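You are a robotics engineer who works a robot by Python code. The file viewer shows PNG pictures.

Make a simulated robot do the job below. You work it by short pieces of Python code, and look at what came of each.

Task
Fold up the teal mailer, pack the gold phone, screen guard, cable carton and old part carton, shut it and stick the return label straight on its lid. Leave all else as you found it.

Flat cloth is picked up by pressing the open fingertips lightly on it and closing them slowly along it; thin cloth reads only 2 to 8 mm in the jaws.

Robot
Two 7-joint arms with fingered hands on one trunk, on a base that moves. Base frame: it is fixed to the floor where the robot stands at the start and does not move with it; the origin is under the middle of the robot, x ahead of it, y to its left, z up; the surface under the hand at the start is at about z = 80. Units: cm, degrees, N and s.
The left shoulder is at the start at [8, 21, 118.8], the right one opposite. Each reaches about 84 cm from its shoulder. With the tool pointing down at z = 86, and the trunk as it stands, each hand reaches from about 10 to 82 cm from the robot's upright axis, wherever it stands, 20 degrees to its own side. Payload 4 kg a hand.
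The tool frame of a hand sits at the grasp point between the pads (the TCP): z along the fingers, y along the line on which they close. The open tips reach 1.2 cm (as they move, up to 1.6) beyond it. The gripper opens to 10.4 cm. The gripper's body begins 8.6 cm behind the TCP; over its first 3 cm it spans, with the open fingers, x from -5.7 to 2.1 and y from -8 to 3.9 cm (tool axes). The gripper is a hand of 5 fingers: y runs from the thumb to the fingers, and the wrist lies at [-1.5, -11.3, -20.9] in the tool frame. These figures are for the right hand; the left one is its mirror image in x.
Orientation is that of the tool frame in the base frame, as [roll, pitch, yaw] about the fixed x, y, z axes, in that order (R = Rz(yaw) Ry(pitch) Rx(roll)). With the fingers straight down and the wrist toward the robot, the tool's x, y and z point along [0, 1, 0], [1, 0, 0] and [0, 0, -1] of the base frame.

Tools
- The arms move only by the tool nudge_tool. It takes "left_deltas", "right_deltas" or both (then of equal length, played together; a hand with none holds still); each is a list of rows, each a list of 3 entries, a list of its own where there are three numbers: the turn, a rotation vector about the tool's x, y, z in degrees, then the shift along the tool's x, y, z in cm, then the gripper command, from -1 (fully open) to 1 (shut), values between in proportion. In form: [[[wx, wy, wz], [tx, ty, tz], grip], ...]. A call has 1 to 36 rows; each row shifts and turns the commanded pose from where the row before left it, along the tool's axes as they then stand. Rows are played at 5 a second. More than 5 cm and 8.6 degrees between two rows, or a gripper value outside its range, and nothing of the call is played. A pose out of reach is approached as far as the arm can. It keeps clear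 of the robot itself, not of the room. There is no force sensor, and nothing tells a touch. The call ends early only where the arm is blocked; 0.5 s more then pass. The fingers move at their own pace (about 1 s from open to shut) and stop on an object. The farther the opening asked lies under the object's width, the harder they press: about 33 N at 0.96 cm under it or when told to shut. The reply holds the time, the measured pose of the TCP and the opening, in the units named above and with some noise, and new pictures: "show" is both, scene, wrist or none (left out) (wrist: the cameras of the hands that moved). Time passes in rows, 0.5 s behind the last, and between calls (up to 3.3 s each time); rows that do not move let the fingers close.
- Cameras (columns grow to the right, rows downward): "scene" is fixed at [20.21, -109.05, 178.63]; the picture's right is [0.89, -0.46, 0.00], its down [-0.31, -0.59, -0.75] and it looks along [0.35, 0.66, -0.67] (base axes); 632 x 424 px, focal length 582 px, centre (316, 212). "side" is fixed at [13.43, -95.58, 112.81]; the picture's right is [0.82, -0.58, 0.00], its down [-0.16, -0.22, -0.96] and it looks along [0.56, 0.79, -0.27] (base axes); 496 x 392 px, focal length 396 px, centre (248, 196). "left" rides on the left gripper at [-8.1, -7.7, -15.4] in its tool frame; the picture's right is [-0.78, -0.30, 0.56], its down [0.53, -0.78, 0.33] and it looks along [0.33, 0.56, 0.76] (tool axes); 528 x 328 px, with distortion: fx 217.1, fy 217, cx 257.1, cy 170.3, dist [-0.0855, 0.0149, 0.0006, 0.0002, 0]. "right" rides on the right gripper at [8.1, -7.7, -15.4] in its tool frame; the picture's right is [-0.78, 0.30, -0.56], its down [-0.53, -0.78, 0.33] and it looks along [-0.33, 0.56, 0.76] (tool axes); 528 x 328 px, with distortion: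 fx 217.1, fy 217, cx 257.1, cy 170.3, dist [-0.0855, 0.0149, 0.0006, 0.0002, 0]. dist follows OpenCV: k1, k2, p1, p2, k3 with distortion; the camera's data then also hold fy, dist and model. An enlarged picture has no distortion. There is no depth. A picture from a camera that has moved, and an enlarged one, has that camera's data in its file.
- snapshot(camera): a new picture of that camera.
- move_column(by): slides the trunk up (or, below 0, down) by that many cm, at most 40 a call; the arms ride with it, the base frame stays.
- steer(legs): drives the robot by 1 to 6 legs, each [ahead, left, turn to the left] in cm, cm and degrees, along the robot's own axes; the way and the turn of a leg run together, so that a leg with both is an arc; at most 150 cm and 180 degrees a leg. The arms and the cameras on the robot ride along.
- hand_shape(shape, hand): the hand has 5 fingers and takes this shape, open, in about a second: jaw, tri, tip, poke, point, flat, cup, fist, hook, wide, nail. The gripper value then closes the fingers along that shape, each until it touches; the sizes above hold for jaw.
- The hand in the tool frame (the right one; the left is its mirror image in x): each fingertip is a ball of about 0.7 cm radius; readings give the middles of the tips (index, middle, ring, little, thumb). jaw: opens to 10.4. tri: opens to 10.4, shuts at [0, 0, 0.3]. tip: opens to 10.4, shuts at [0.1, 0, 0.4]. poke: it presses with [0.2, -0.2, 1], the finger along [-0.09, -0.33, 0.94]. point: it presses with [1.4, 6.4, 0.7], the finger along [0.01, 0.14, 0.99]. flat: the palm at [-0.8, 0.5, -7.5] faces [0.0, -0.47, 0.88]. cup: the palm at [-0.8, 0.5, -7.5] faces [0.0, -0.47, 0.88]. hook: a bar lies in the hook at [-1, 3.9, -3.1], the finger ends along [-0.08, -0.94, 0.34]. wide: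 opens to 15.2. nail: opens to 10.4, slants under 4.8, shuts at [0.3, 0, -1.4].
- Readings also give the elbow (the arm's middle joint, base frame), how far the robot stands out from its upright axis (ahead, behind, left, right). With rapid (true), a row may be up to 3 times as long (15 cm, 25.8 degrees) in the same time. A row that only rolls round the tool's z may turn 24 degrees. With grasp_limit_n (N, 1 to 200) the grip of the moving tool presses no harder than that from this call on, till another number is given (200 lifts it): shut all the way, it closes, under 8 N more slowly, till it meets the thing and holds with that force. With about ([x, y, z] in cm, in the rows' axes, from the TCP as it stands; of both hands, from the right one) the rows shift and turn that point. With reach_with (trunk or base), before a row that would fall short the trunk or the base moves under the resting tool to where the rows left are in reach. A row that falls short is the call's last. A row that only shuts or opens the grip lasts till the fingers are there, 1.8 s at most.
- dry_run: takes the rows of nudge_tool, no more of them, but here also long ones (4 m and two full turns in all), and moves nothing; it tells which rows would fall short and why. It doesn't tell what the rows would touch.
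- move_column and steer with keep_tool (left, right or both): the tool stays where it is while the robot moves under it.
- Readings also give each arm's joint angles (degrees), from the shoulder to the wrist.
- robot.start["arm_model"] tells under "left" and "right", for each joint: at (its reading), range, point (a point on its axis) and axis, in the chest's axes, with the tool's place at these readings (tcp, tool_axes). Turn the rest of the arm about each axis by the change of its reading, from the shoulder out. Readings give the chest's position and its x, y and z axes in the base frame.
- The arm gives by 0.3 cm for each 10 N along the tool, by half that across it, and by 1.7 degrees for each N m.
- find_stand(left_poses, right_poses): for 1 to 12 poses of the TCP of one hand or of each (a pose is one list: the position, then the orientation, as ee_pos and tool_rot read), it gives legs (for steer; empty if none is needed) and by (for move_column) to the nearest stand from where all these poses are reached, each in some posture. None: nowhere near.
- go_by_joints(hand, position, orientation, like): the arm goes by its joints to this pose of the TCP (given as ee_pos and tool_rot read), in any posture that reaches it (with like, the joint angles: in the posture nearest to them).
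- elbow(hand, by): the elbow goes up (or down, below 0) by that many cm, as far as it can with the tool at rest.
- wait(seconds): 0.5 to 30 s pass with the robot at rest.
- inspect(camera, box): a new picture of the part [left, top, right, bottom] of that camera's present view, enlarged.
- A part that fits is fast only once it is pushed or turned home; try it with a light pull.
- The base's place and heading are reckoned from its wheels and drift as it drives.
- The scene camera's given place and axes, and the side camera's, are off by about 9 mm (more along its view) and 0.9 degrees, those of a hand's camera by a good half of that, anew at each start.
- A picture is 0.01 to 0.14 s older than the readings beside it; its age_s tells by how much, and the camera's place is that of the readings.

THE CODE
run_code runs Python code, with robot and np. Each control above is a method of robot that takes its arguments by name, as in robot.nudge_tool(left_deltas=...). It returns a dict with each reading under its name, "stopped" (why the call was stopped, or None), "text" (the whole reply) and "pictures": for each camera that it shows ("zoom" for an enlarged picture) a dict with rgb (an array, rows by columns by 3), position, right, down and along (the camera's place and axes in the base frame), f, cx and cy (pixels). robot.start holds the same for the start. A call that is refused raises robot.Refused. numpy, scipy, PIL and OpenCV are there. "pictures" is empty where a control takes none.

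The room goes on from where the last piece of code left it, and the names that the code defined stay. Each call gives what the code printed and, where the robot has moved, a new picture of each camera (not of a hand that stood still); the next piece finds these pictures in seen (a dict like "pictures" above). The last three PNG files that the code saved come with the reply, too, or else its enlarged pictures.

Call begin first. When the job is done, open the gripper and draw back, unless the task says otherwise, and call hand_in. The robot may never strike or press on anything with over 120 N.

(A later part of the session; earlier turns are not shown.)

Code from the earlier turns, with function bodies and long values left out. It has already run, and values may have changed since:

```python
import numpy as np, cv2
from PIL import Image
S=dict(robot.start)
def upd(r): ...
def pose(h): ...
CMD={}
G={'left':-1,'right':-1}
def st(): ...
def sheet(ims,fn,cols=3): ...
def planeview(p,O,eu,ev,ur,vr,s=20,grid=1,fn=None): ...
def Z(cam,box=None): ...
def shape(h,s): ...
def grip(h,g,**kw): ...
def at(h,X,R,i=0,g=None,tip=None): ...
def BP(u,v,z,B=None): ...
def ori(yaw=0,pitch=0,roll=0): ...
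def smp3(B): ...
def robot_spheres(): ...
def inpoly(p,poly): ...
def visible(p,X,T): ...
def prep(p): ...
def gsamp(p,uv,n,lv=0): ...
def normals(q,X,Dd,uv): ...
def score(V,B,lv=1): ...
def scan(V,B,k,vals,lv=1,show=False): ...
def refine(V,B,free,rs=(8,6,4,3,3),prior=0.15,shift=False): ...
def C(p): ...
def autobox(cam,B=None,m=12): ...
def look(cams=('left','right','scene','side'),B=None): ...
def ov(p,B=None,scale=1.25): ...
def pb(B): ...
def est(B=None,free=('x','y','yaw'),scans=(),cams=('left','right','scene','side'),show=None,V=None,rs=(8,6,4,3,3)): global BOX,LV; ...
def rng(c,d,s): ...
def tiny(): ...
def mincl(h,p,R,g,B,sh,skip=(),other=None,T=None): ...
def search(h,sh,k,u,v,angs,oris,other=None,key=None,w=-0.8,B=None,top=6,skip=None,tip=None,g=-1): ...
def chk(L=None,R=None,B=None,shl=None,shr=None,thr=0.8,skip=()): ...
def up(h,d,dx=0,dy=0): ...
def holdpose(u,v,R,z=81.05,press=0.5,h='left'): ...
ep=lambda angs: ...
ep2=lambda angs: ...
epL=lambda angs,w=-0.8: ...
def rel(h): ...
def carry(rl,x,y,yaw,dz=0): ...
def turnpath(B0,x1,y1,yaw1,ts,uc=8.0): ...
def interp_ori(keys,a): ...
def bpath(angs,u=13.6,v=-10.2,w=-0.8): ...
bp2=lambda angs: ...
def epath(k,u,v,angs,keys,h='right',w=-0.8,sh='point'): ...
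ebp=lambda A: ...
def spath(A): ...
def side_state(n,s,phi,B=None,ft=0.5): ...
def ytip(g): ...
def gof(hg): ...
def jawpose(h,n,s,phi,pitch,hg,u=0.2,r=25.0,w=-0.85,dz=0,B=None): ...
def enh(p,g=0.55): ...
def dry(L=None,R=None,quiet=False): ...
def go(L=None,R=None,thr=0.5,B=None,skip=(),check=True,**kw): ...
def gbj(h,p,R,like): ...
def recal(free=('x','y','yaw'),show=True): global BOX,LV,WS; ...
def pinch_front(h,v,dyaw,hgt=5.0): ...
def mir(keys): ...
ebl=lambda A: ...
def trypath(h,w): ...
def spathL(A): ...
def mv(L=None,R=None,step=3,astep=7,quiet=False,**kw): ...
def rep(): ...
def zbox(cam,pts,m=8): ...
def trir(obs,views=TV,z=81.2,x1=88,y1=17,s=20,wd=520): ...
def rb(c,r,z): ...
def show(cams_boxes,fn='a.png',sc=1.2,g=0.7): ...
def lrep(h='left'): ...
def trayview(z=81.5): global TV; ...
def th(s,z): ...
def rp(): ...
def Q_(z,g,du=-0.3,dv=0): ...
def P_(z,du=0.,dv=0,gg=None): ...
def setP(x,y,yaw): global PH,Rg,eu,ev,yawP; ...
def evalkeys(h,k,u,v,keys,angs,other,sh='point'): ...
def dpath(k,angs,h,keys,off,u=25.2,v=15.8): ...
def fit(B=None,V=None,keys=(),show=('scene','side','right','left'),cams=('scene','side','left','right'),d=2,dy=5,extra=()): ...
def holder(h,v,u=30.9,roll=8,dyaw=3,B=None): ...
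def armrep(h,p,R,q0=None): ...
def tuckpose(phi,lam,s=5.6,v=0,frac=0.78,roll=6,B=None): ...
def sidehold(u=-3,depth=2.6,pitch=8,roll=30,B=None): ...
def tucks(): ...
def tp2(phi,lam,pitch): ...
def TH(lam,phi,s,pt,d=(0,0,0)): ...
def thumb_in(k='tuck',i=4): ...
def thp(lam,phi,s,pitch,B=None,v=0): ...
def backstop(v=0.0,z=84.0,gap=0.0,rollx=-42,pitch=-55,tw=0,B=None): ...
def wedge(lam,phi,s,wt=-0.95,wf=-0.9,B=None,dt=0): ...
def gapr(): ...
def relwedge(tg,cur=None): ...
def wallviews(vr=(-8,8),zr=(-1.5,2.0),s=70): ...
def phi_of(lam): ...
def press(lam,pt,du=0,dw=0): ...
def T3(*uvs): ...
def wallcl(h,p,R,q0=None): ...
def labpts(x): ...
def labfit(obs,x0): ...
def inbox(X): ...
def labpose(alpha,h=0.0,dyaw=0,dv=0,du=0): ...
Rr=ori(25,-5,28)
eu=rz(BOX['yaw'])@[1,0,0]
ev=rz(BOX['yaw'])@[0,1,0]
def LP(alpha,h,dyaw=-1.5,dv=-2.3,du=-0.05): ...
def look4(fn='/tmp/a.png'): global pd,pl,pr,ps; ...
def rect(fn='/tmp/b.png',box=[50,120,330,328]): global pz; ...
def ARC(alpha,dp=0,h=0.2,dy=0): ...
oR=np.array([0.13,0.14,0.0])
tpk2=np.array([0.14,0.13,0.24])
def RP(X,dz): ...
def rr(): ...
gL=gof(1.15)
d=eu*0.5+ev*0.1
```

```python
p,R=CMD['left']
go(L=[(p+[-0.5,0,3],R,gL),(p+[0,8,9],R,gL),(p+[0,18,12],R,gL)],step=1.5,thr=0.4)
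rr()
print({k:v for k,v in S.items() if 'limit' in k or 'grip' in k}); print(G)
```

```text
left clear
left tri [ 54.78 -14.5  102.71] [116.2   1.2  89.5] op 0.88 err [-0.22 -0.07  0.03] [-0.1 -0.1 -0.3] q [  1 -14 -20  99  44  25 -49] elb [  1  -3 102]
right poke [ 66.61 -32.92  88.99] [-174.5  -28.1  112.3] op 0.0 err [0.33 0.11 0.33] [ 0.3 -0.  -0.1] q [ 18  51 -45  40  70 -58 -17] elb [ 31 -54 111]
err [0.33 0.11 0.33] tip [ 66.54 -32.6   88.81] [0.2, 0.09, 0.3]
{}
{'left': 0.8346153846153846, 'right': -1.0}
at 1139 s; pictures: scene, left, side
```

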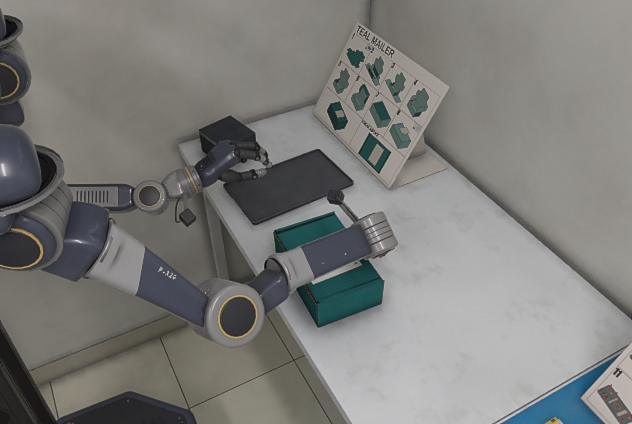

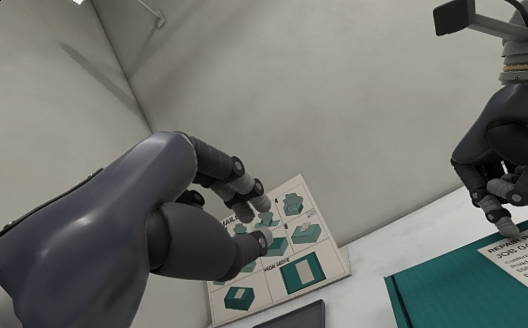

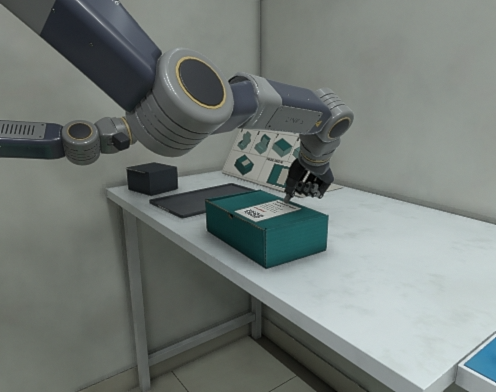

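```python
def zl(u): return 88.68-(4.7-u)*0.031   # fingertip centre at touch
def PP(u,v,dz): return at('right',BP(u,v,zl(u)+dz)-oR,Rr,tip=tpk2)
def hold(h,n):
    return upd(robot.nudge_tool(show='none',**{h+'_deltas':[[[0,0,0],[0,0,0],G[h]]]*n}))
mv(R=[(CMD['right'][0]+[0,0,1.5],CMD['right'][1],None)],step=0.5,quiet=True); rr()
go(R=[PP(-0.15,-2.25,1.2),PP(-0.15,-2.25,0.4)],step=1.0,quiet=True,thr=0.2); rr()
for dz in (0.1,-0.1,-0.3,-0.45):
    mv(R=[PP(-0.15,-2.25,dz)],step=0.3,quiet=True); print(dz,end=' '); rr()
    if (pose('right')[0]-CMD['right'][0])[2]>0.28: break
look4()
```

```text
err [0.12 0.22 0.07] tip [ 66.12 -32.6   90.09] [0.2, -0.15, 0.28]
right clear
err [0.2  0.21 0.14] tip [ 61.49 -32.51  89.04] [0.14, 0.0, 0.29]
0.1 err [0.18 0.2  0.33] tip [ 61.47 -32.52  88.93] [0.14, 0.0, 0.29]
at 1142 s; pictures: scene, right, side, a.png
```

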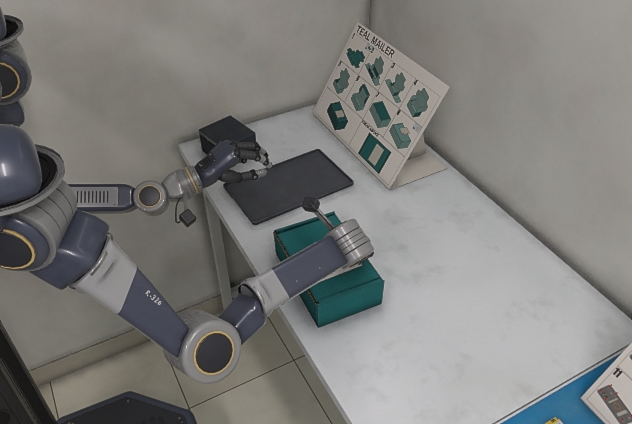

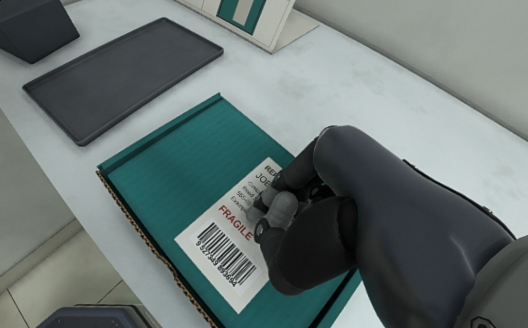

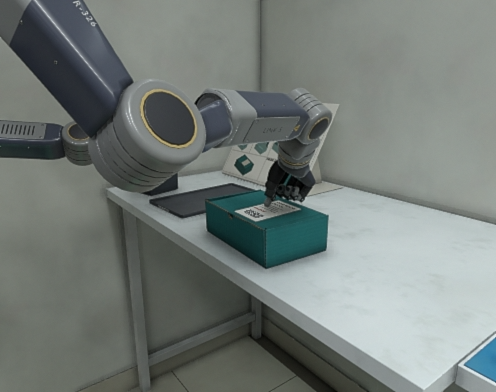

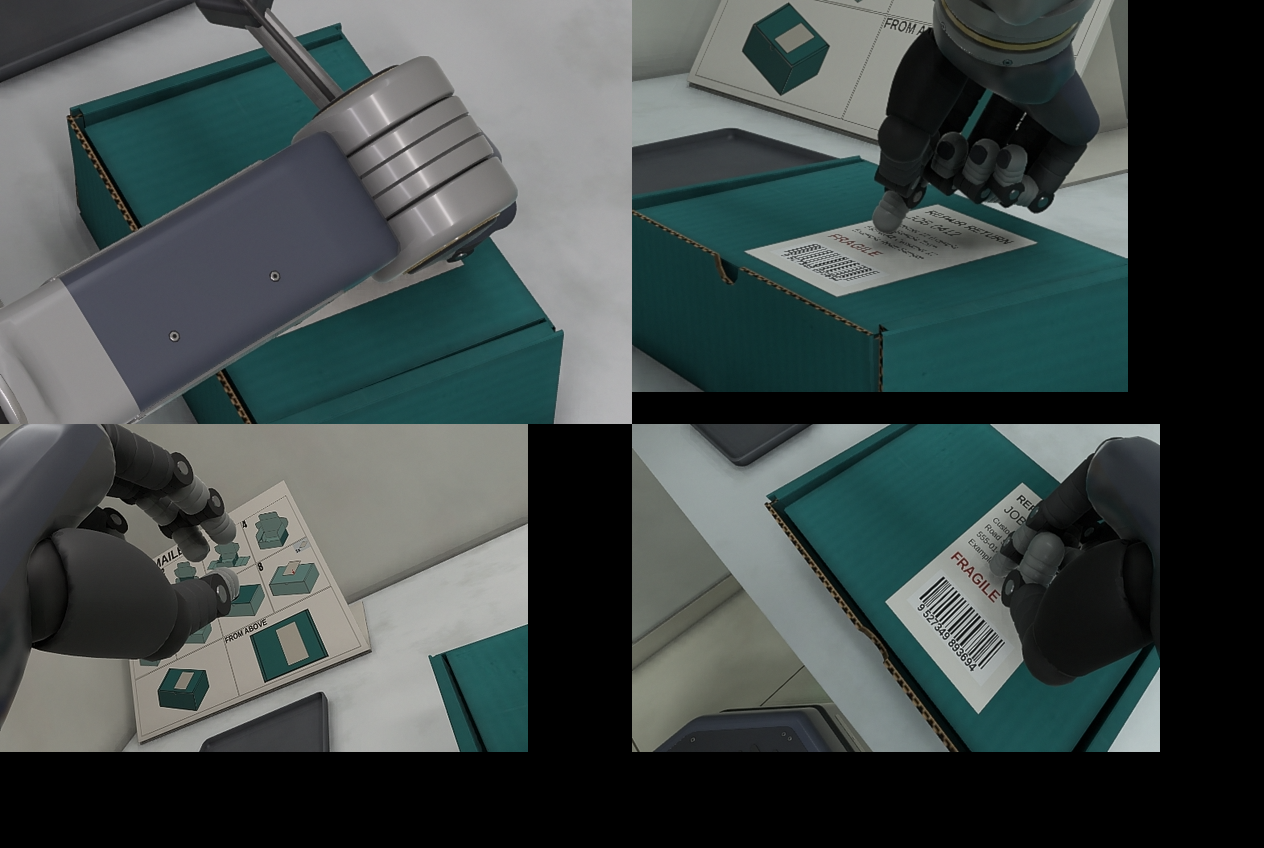

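```python
ims=[]
def tipz(u,v):
    return zbox('side',[BP(u+a,v+b,z) for a in(-1.5,1.5) for b in(-1.5,1.5) for z in (87.3,90.5)],m=2)['rgb']
ims.append(tipz(-0.15,-2.25))
for dz in (-0.1,-0.3,-0.5):
    mv(R=[PP(-0.15,-2.25,dz)],step=0.3,quiet=True); print(dz,end=' '); rr()
    ims.append(tipz(-0.15,-2.25))
    if (pose('right')[0]-CMD['right'][0])[2]>0.6: break
sheet(ims,'/tmp/a.png',2)
```

```text
-0.1 err [0.18 0.2  0.18] tip [ 61.47 -32.52  88.58] [0.14, 0.0, 0.29]
-0.3 err [0.14 0.09 0.2 ] tip [ 61.43 -32.63  88.4 ] [0.14, 0.0, 0.29]
-0.5 err [0.2  0.21 0.37] tip [ 61.42 -32.35  88.52] [0.36, 0.0, 0.24]
at 1144 s; pictures: scene, right, side, a.png
```

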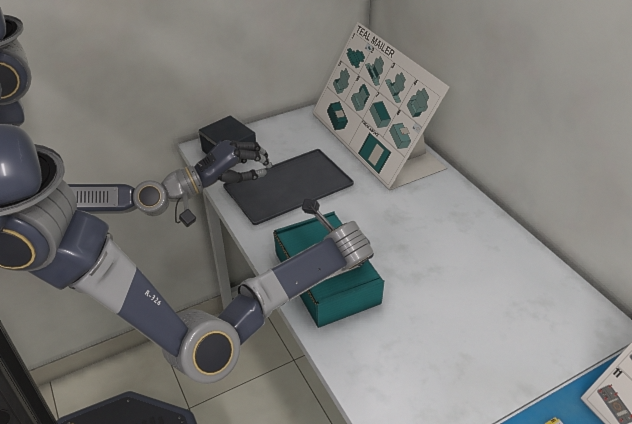

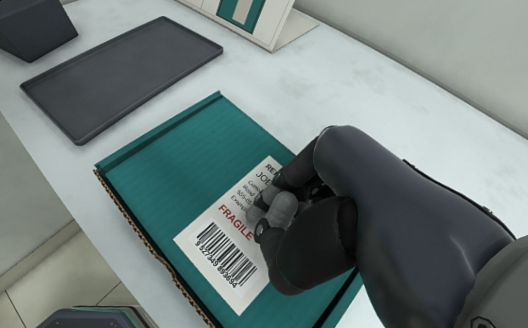

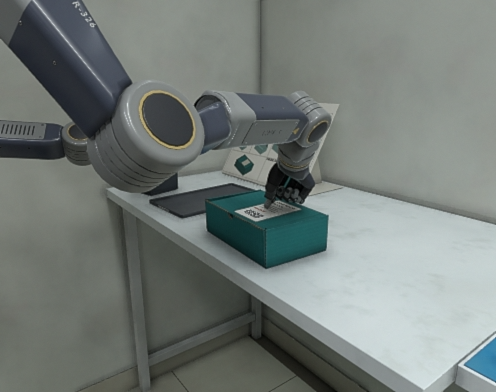

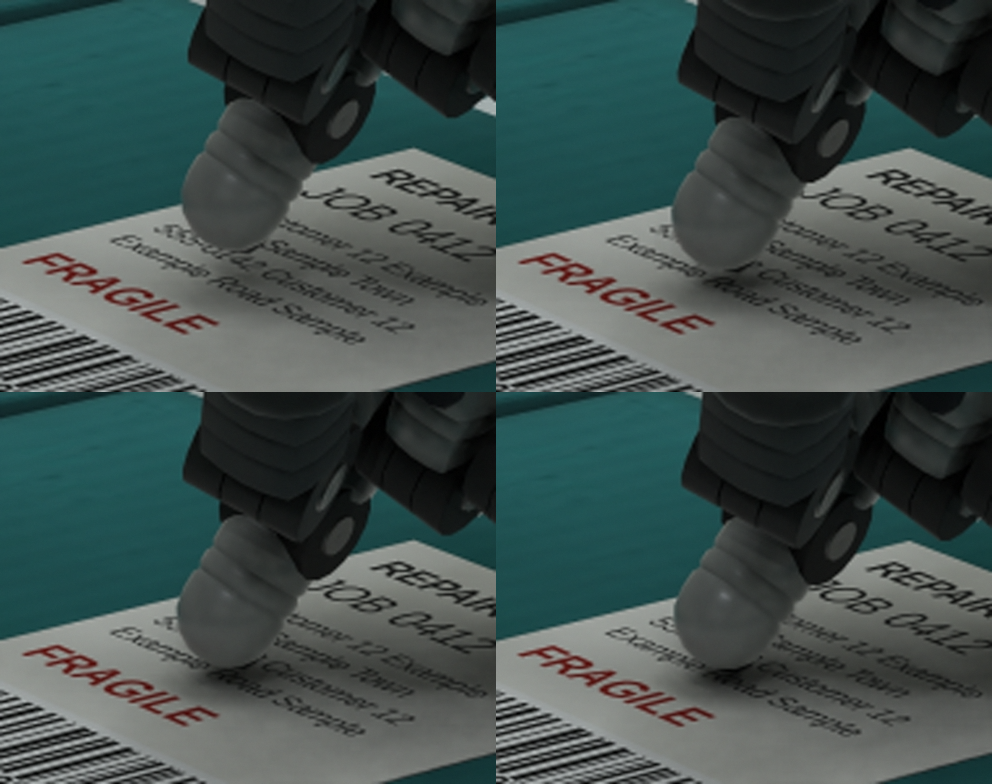

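```python
mv(R=[PP(-0.15,-2.25,-0.62)],step=0.3,quiet=True); hold('right',6); rr()
cur=(-0.15,-2.25); ims=[]
seq=[(2.3,-2.25),(4.6,-2.25),(4.6,0.55),(2.3,0.55),(-0.15,0.55),(-2.5,0.55)]
def press(u,v,dz=-0.6):
    global cur
    go(R=[PP(*cur,0.9),PP(u,v,0.9),PP(u,v,0.1)],step=0.8,quiet=True,check=False)
    mv(R=[PP(u,v,dz)],step=0.2,quiet=True); hold('right',4); cur=(u,v)
    print(u,v,end=' '); rr(); ims.append(tipz(u,v))
for u,v in seq: press(u,v)
sheet(ims,'/tmp/a.png',3)
```

```text
err [0.15 0.23 0.49] tip [ 61.33 -32.44  88.31] [0.19, -0.07, 0.39]
2.3 -2.25 err [0.43 0.34 0.53] tip [ 64.03 -32.39  88.7 ] [0.32, -0.08, 0.17]
4.6 -2.25 err [0.18 0.29 0.37] tip [ 65.9  -32.52  88.62] [0.36, -0.23, 0.19]
4.6 0.55 err [0.31 0.29 0.35] tip [ 66.17 -29.7   88.51] [0.34, -0.15, 0.28]
2.3 0.55 err [0.42 0.3  0.48] tip [ 64.24 -29.61  88.56] [0.27, 0.07, 0.23]
-0.15 0.55 err [0.15 0.34 0.41] tip [ 61.35 -29.6   88.51] [0.3, -0.16, 0.17]
-2.5 0.55 err [0.3  0.41 0.45] tip [ 59.28 -29.46  88.32] [0.2, -0.06, 0.27]
at 1171 s; pictures: scene, right, side, a.png
```

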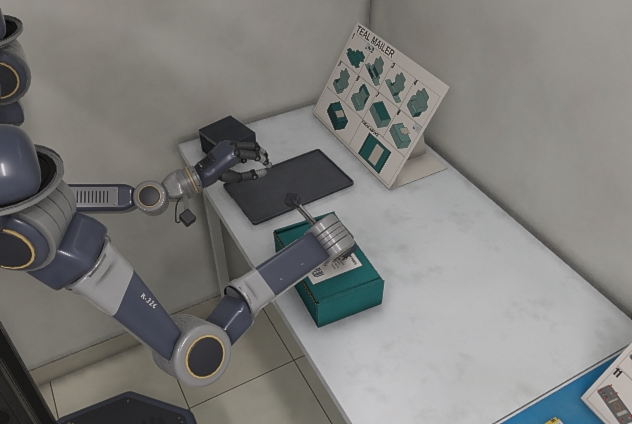

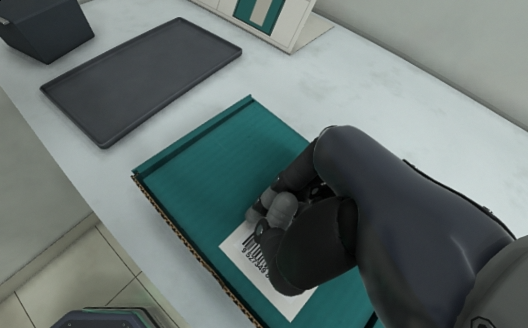

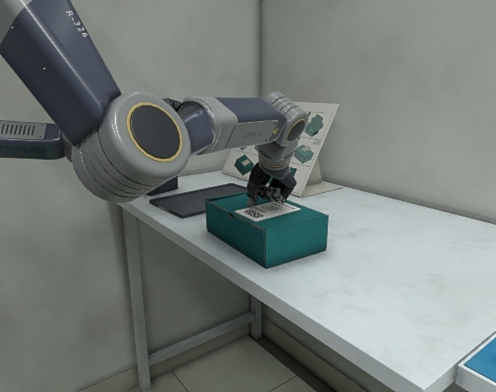

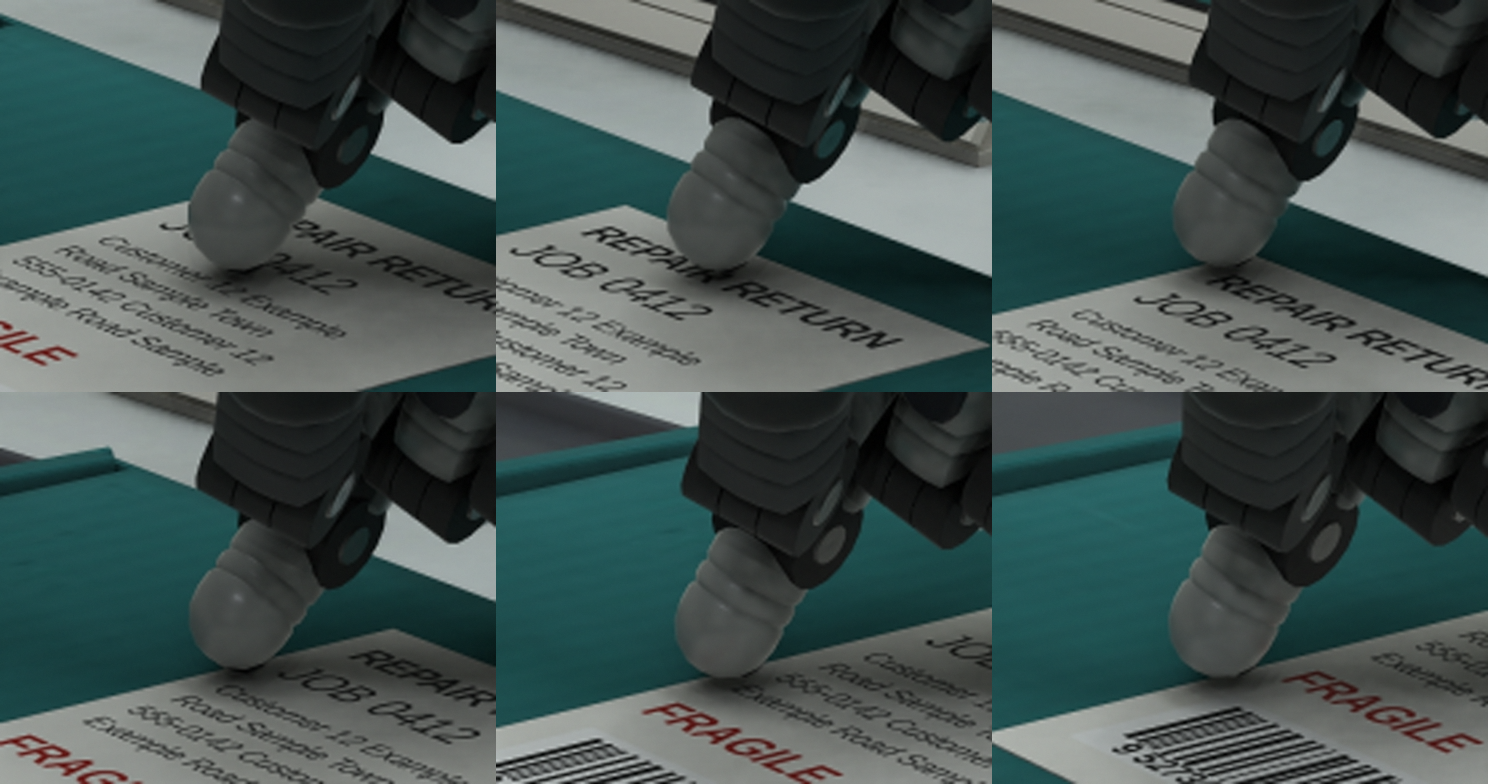

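```python
ims=[]
for u,v in [(-4.9,0.2),(-4.9,-2.5),(-2.5,-2.5),(-4.9,-5.3),(-2.5,-5.3),(-0.15,-5.3),(2.3,-5.3),(4.5,-5.3)]: press(u,v,-0.62)
sheet([cv2.resize(i,None,fx=0.7,fy=0.7) for i in ims],'/tmp/a.png',4)
p,R=CMD['right']
go(R=[(p+[0,0,3],R,None),(p+[-2,-3,10],R,None)],step=1.5,check=False)
rect(box=[20,100,330,328])
```

```text
-4.9 0.2 err [0.24 0.23 0.58] tip [ 56.79 -29.97  88.25] [0.13, -0.11, 0.36]
-4.9 -2.5 err [0.21 0.41 0.4 ] tip [ 56.6  -32.4   88.28] [0.3, -0.19, 0.23]
-2.5 -2.5 err [0.2  0.43 0.53] tip [ 58.97 -32.49  88.53] [0.28, -0.2, 0.16]
-4.9 -5.3 err [0.22 0.52 0.46] tip [ 56.47 -35.04  88.37] [0.35, -0.24, 0.22]
-2.5 -5.3 err [0.15 0.38 0.59] tip [ 59.07 -35.24  88.51] [0.23, 0.04, 0.2]
-0.15 -5.3 err [0.12 0.54 0.48] tip [ 61.18 -35.13  88.4 ] [0.26, -0.11, 0.32]
2.3 -5.3 err [0.24 0.5  0.38] tip [ 63.51 -35.34  88.55] [0.33, -0.36, 0.18]
4.5 -5.3 err [0.06 0.57 0.43] tip [ 65.74 -35.26  88.46] [0.21, -0.09, 0.33]
left tri [ 54.82 -14.56 102.53] [116.3   1.2  89.5] op 0.88 err [-0.18 -0.13 -0.15] [-0.1 -0.  -0.3] q [  1 -14 -20  99  44  25 -49] elb [  0  -3 103]
right poke [ 64.14 -38.4   98.44] [-174.3  -27.7  112.4] op 0.0 err [0.22 0.69 0.23] [-0.2 -0.   0.1] q [ 32  52 -47  61  67 -73  -7] elb [ 29 -59 111]
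at 1206 s; pictures: scene, right, side, a.png, b.png
```

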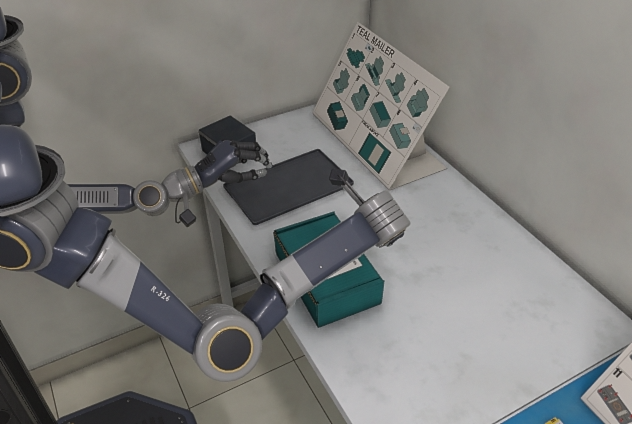

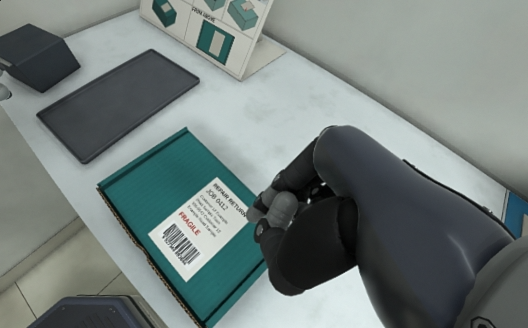

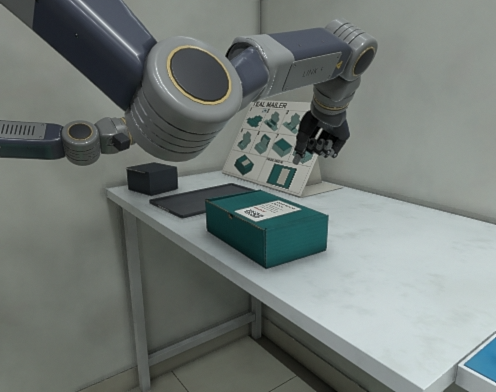

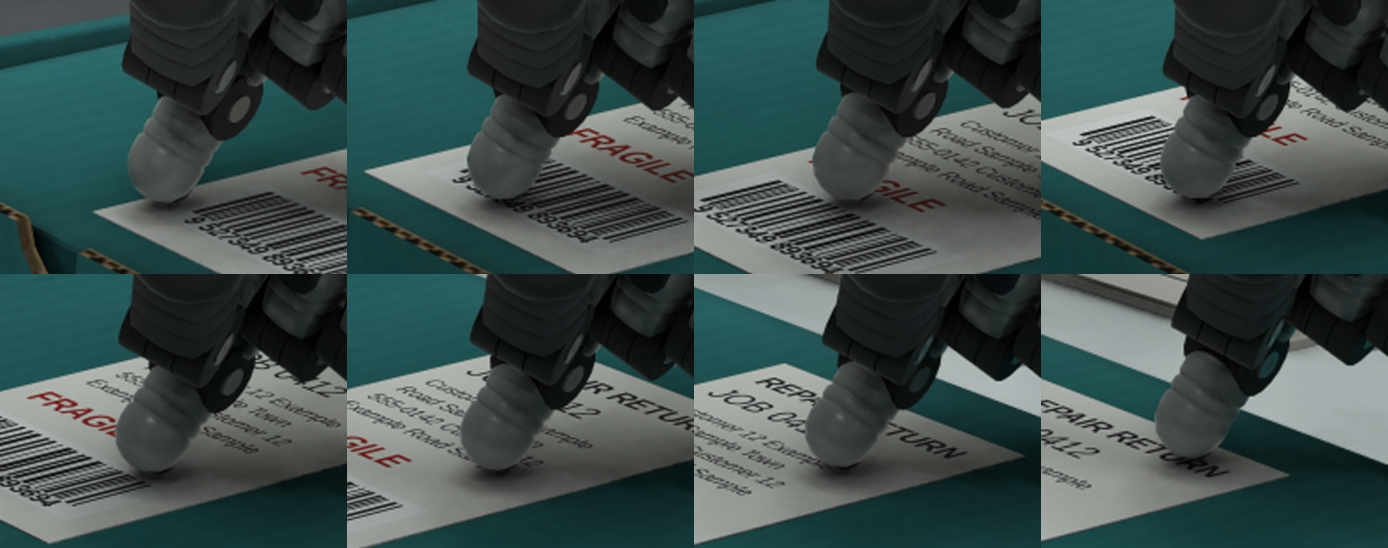

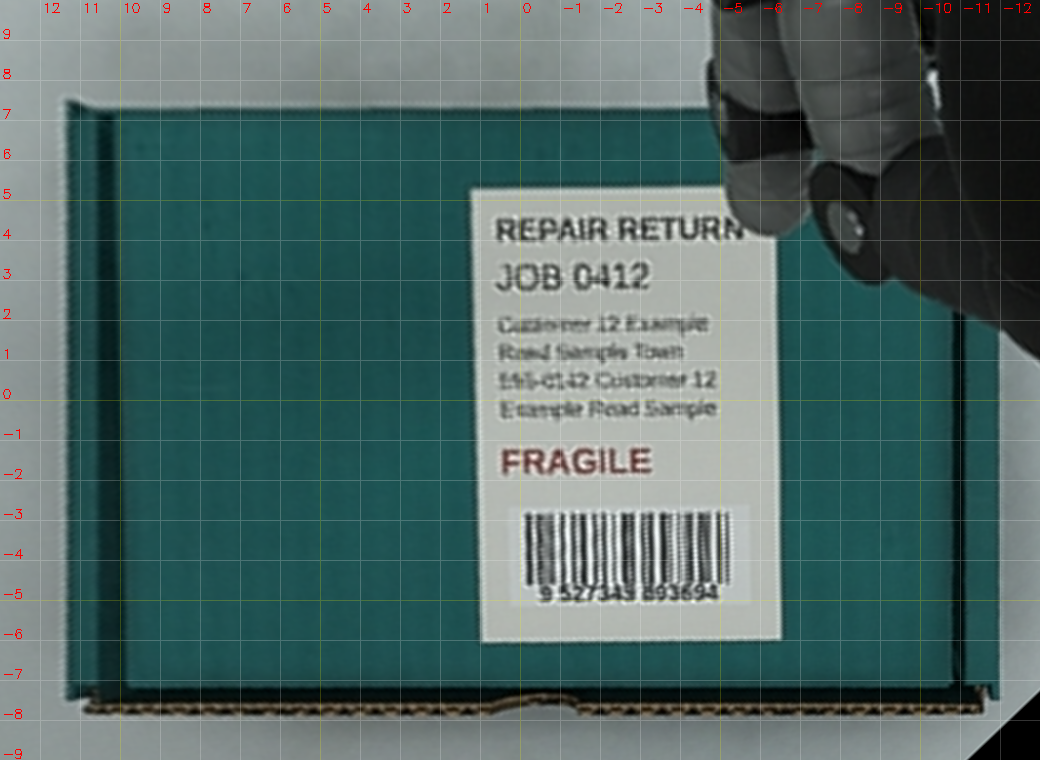

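```python
oR=np.array([0.15,0.45,0.0])
pts=[BP(u,v,z) for u in(-9,9) for v in(-12,12) for z in (86,89)]
go(R=[PP(-0.15,-2.25,3),PP(-0.15,-2.25,0.2)],step=1.2,quiet=True,check=False)
lb=[BP(u,v,z) for u in(-8,8) for v in(-7,3) for z in (87,89)]
A0=zbox('side',lb)
mv(R=[PP(-0.15,-2.25,-0.9)],step=0.2,quiet=True); hold('right',8); rr()
A1=zbox('side',lb)
mv(R=[PP(-0.15,-2.25,-0.5)],step=0.2,quiet=True)
mv(R=[PP(1.25,-2.25,-0.5)],step=0.15,quiet=True); rr()
A2=zbox('side',lb)
mv(R=[PP(1.25,-2.25,2.5)],step=0.5,quiet=True)
A3=zbox('side',lb)
sheet([A0['rgb'],A1['rgb'],A2['rgb'],A3['rgb']],'/tmp/a.png',2)
dif=np.abs(A3['rgb'].astype(int)-A0['rgb'].astype(int)).sum(-1).clip(0,255).astype(np.uint8)
Image.fromarray(cv2.resize(dif,None,fx=2,fy=2)).save('/tmp/b.png')
```

```text
err [0.26 0.56 0.77] tip [ 61.4  -32.45  88.34] [0.18, -0.1, 0.36]
err [0.14 0.53 0.39] tip [ 62.9  -32.41  88.4 ] [0.2, 0.15, 0.34]
at 1217 s; pictures: scene, right, side, a.png, b.png
```

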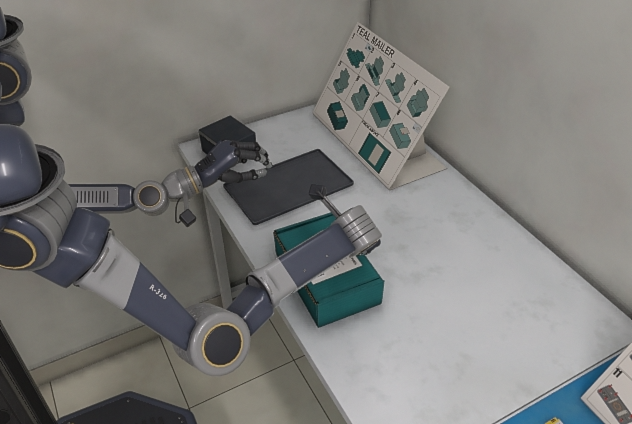

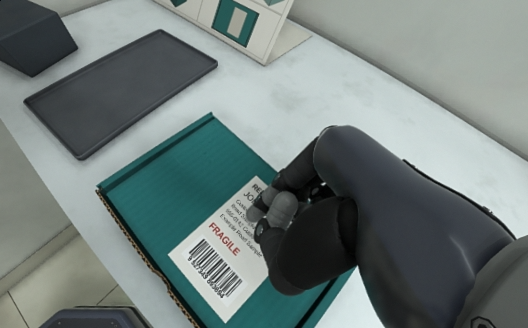

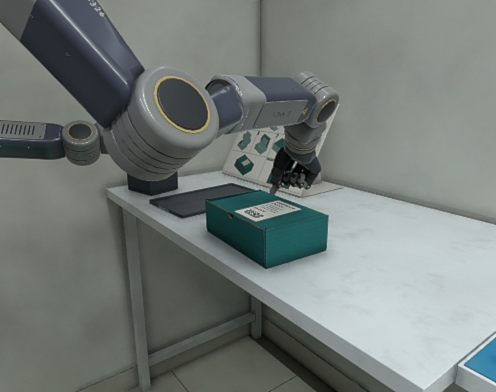

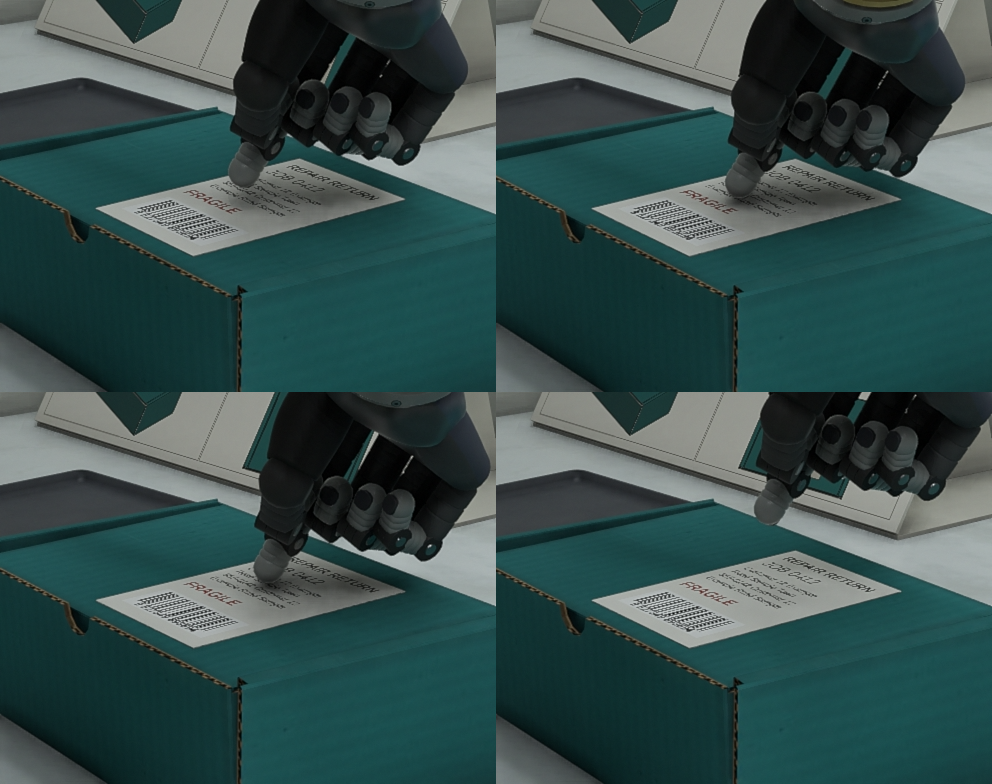

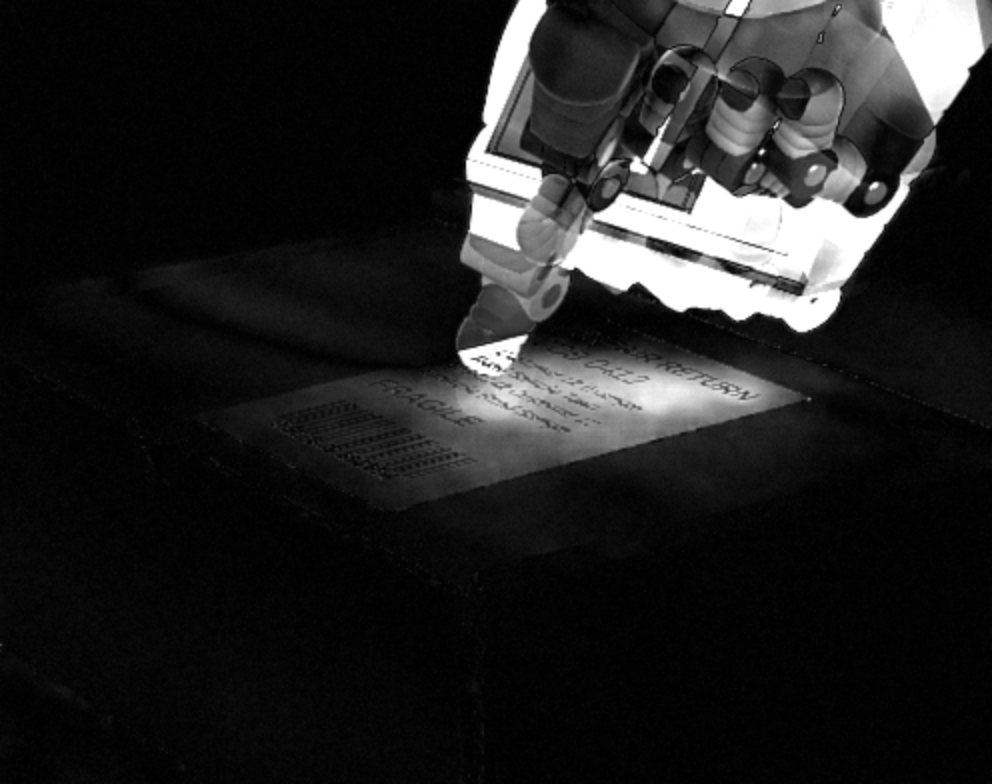

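```python
cur=(1.25,-2.25); ims=[]
for u,v in [(3.6,-0.2),(3.6,-4.4),(-3.9,-4.4),(-3.9,-0.2)]: press(u,v,-0.85)
sheet([cv2.resize(i,None,fx=0.7,fy=0.7) for i in ims],'/tmp/a.png',4)
p,R=CMD['right']
go(R=[(p+[0,0,3],R,None),(p+[4,-6,12],R,None)],step=1.5,check=False)
A4=zbox('side',lb)
dif=np.abs(A4['rgb'].astype(int)-A3['rgb'].astype(int)).sum(-1).clip(0,255).astype(np.uint8)
sheet([A4['rgb'],np.dstack([dif]*3)],'/tmp/b.png',2)
print(robot.start['left_ee_pos'] if 'left_ee_pos' in robot.start else [k for k in robot.start])
```

```text
3.6 -0.2 err [0.4  0.6  0.71] tip [ 65.17 -30.53  88.62] [0.28, -0.25, 0.22]
3.6 -4.4 err [0.27 0.51 0.7 ] tip [ 64.92 -34.68  88.59] [0.34, -0.22, 0.27]
-3.9 -4.4 err [0.22 0.36 0.67] tip [ 57.43 -34.65  88.34] [0.34, -0.27, 0.26]
-3.9 -0.2 err [0.47 0.71 0.64] tip [ 57.97 -30.12  88.24] [0.28, -0.09, 0.29]
left tri [ 54.86 -14.51 102.6 ] [116.2   1.2  89.5] op 0.88 err [-0.14 -0.08 -0.08] [-0.1 -0.1 -0.3] q [  1 -14 -20  99  44  25 -49] elb [  0  -3 102]
right poke [ 61.87 -36.67  99.95] [-174.7  -27.9  112.7] op 0.0 err [0.12 0.47 0.23] [ 0.1 -0.3  0.2] q [ 33  50 -49  70  66 -74  -2] elb [ 28 -59 110]
[59.3, 15.25, 106.05]
at 1241 s; pictures: scene, right, side, a.png, b.png
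```

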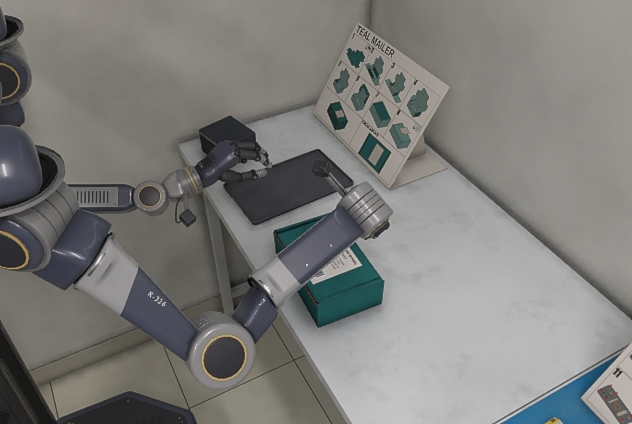

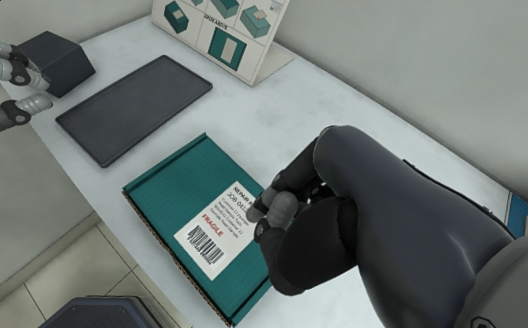

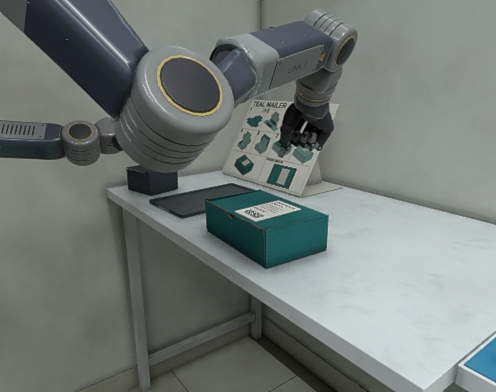

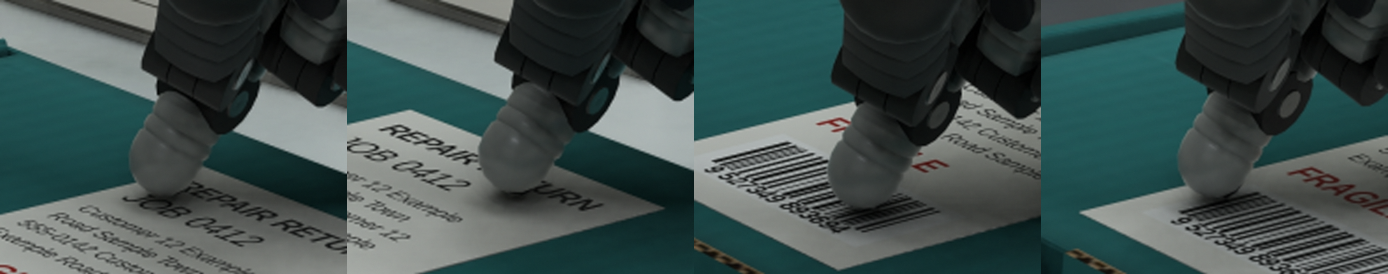

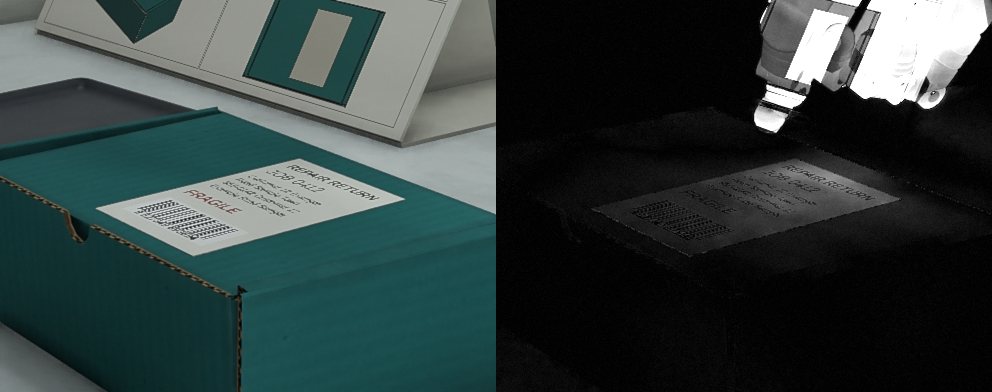

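```python
p,R=CMD['right']
go(R=[(p+[0,-4,4],ori(20,5,15),None),(np.array([58,-54,110.]),ori(5,15,0),None)],step=2.0,check=False)
p,R=CMD['left']
go(L=[(p+[3,6,8],R,gL)],step=2.0,check=False)
shape('left','jaw'); shape('right','jaw')
grip('left',-1,grasp_limit_n=200); grip('right',-1,grasp_limit_n=200)
st()
s0=robot.start['pictures']['scene']['rgb']; s1=Z('scene')['rgb']
d0=robot.start['pictures']['side']['rgb']; d1=Z('side')['rgb']
sheet([s0,s1,d0,d1],'/tmp/a.png',2)
```

```text
left tri [ 54.87 -14.53 102.6 ] [116.3   1.2  89.5] op 0.88 err [-0.13 -0.1  -0.08] [-0.1 -0.  -0.3] q [  1 -14 -20  99  44  25 -49] elb [  0  -3 102]
right poke [ 58.23 -53.55 110.17] [164.7   0.2  95. ] op 0.0 err [0.23 0.45 0.17] [-0.2 -0.3  0. ] q [ 61  42 -52 110  36 -76   7] elb [ 18 -63 108]
left tri [ 58.    -8.55 110.73] [116.    1.1  89.7] op 0.88 err [-0.   -0.12  0.05] [ 0.  -0.3 -0.1] q [ 31 -11 -34 111  87   1 -92] elb [  3  -7 102]
right poke [ 58.23 -53.54 110.17] [164.7   0.2  95. ] op 0.0 err [0.23 0.46 0.17] [-0.2 -0.3  0. ] q [ 61  42 -52 110  36 -76   7] elb [ 18 -63 108]
left jaw [ 58.    -8.57 110.72] [115.9   1.1  89.6] op 9.82 err [-0.   -0.14  0.04] [ 0.  -0.4 -0.2] q [ 31 -11 -34 111  87   1 -92] elb [  3  -7 102]
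right jaw [ 58.23 -53.54 110.17] [164.8   0.1  95. ] op 9.71 err [0.23 0.46 0.17] [-0.1 -0.2  0. ] q [ 61  42 -52 110  36 -76   7] elb [ 18 -63 108]
at 1251 s; pictures: scene, right, left, side, a.png
```

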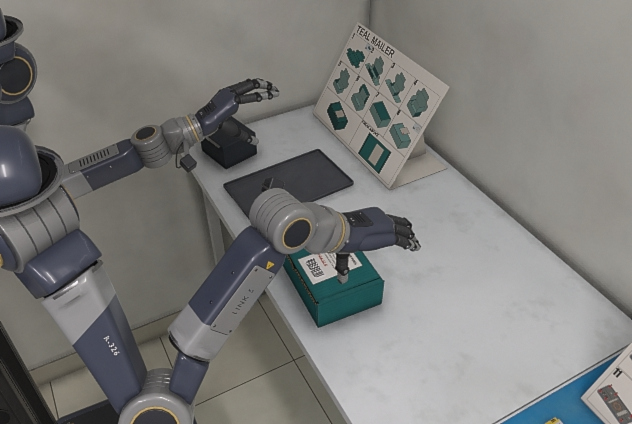

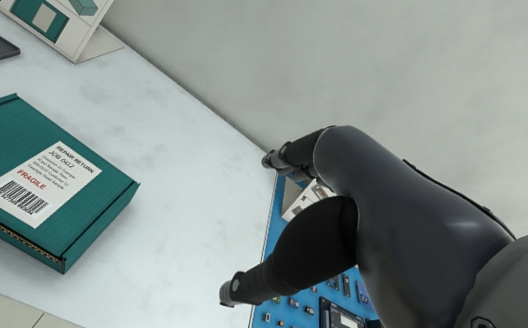

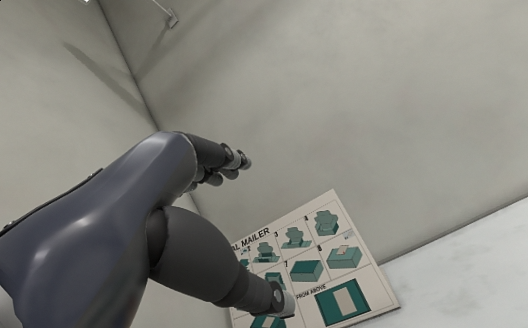

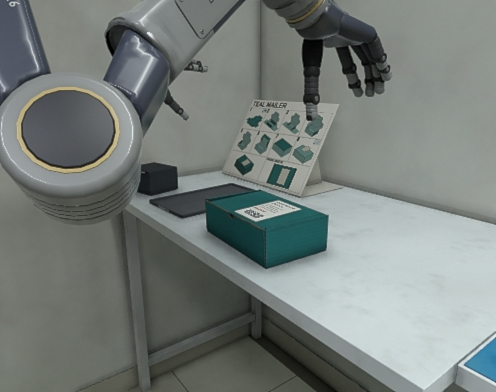

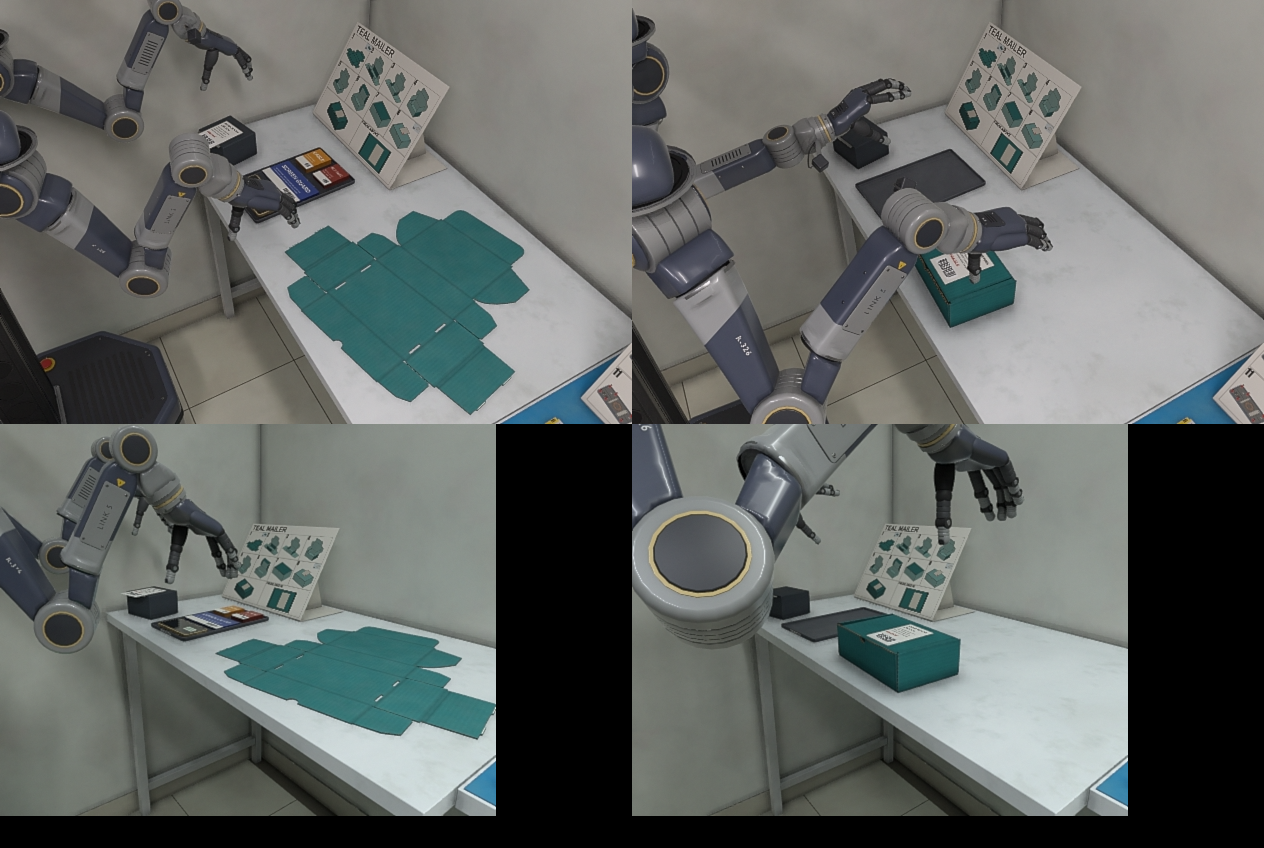

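```python
pts=[BP(u,v,z) for u in(-9,9) for v in(-13,13) for z in (80,89)]
B0=zbox('side',pts,m=3); upd(robot.wait(seconds=20)); B1=zbox('side',pts,m=3)
dif=np.abs(B1['rgb'].astype(int)-B0['rgb'].astype(int)).sum(-1)
print('max diff after 20 s',np.percentile(dif,[50,99,99.9]))
pz=C(Z('right',[0,80,170,290]))
i1=planeview(pz,BP(0,0,87.65),eu,ev,(-9,9),(-13,13),s=40,grid=0)
Image.fromarray(i1).save('/tmp/b.png')
g=cv2.cvtColor(i1,cv2.COLOR_RGB2HSV)
m=((i1[...,0]>110)&(g[...,1]<60)).astype(np.uint8); m[:100]=0; m[640:]=0; m[:,:400]=0; m[:,860:]=0
cs,_=cv2.findContours(m,cv2.RETR_EXTERNAL,cv2.CHAIN_APPROX_NONE); c=max(cs,key=cv2.contourArea)
(cx,cy),(w,h),a=cv2.minAreaRect(c); print('label u,v',9-cy/40,13-cx/40,'size',w/40,h/40,'angle',a)
Image.fromarray(cv2.resize(B1['rgb'],None,fx=2,fy=2,interpolation=cv2.INTER_CUBIC)).save('/tmp/a.png')
```

```text
max diff after 20 s [2. 7. 9.]
label u,v -0.28374328613281286 -2.776582336425781 size 11.56924057006836 7.633758544921875 angle 88.86181640625
at 1277 s; pictures: scene, side, b.png, a.png
```

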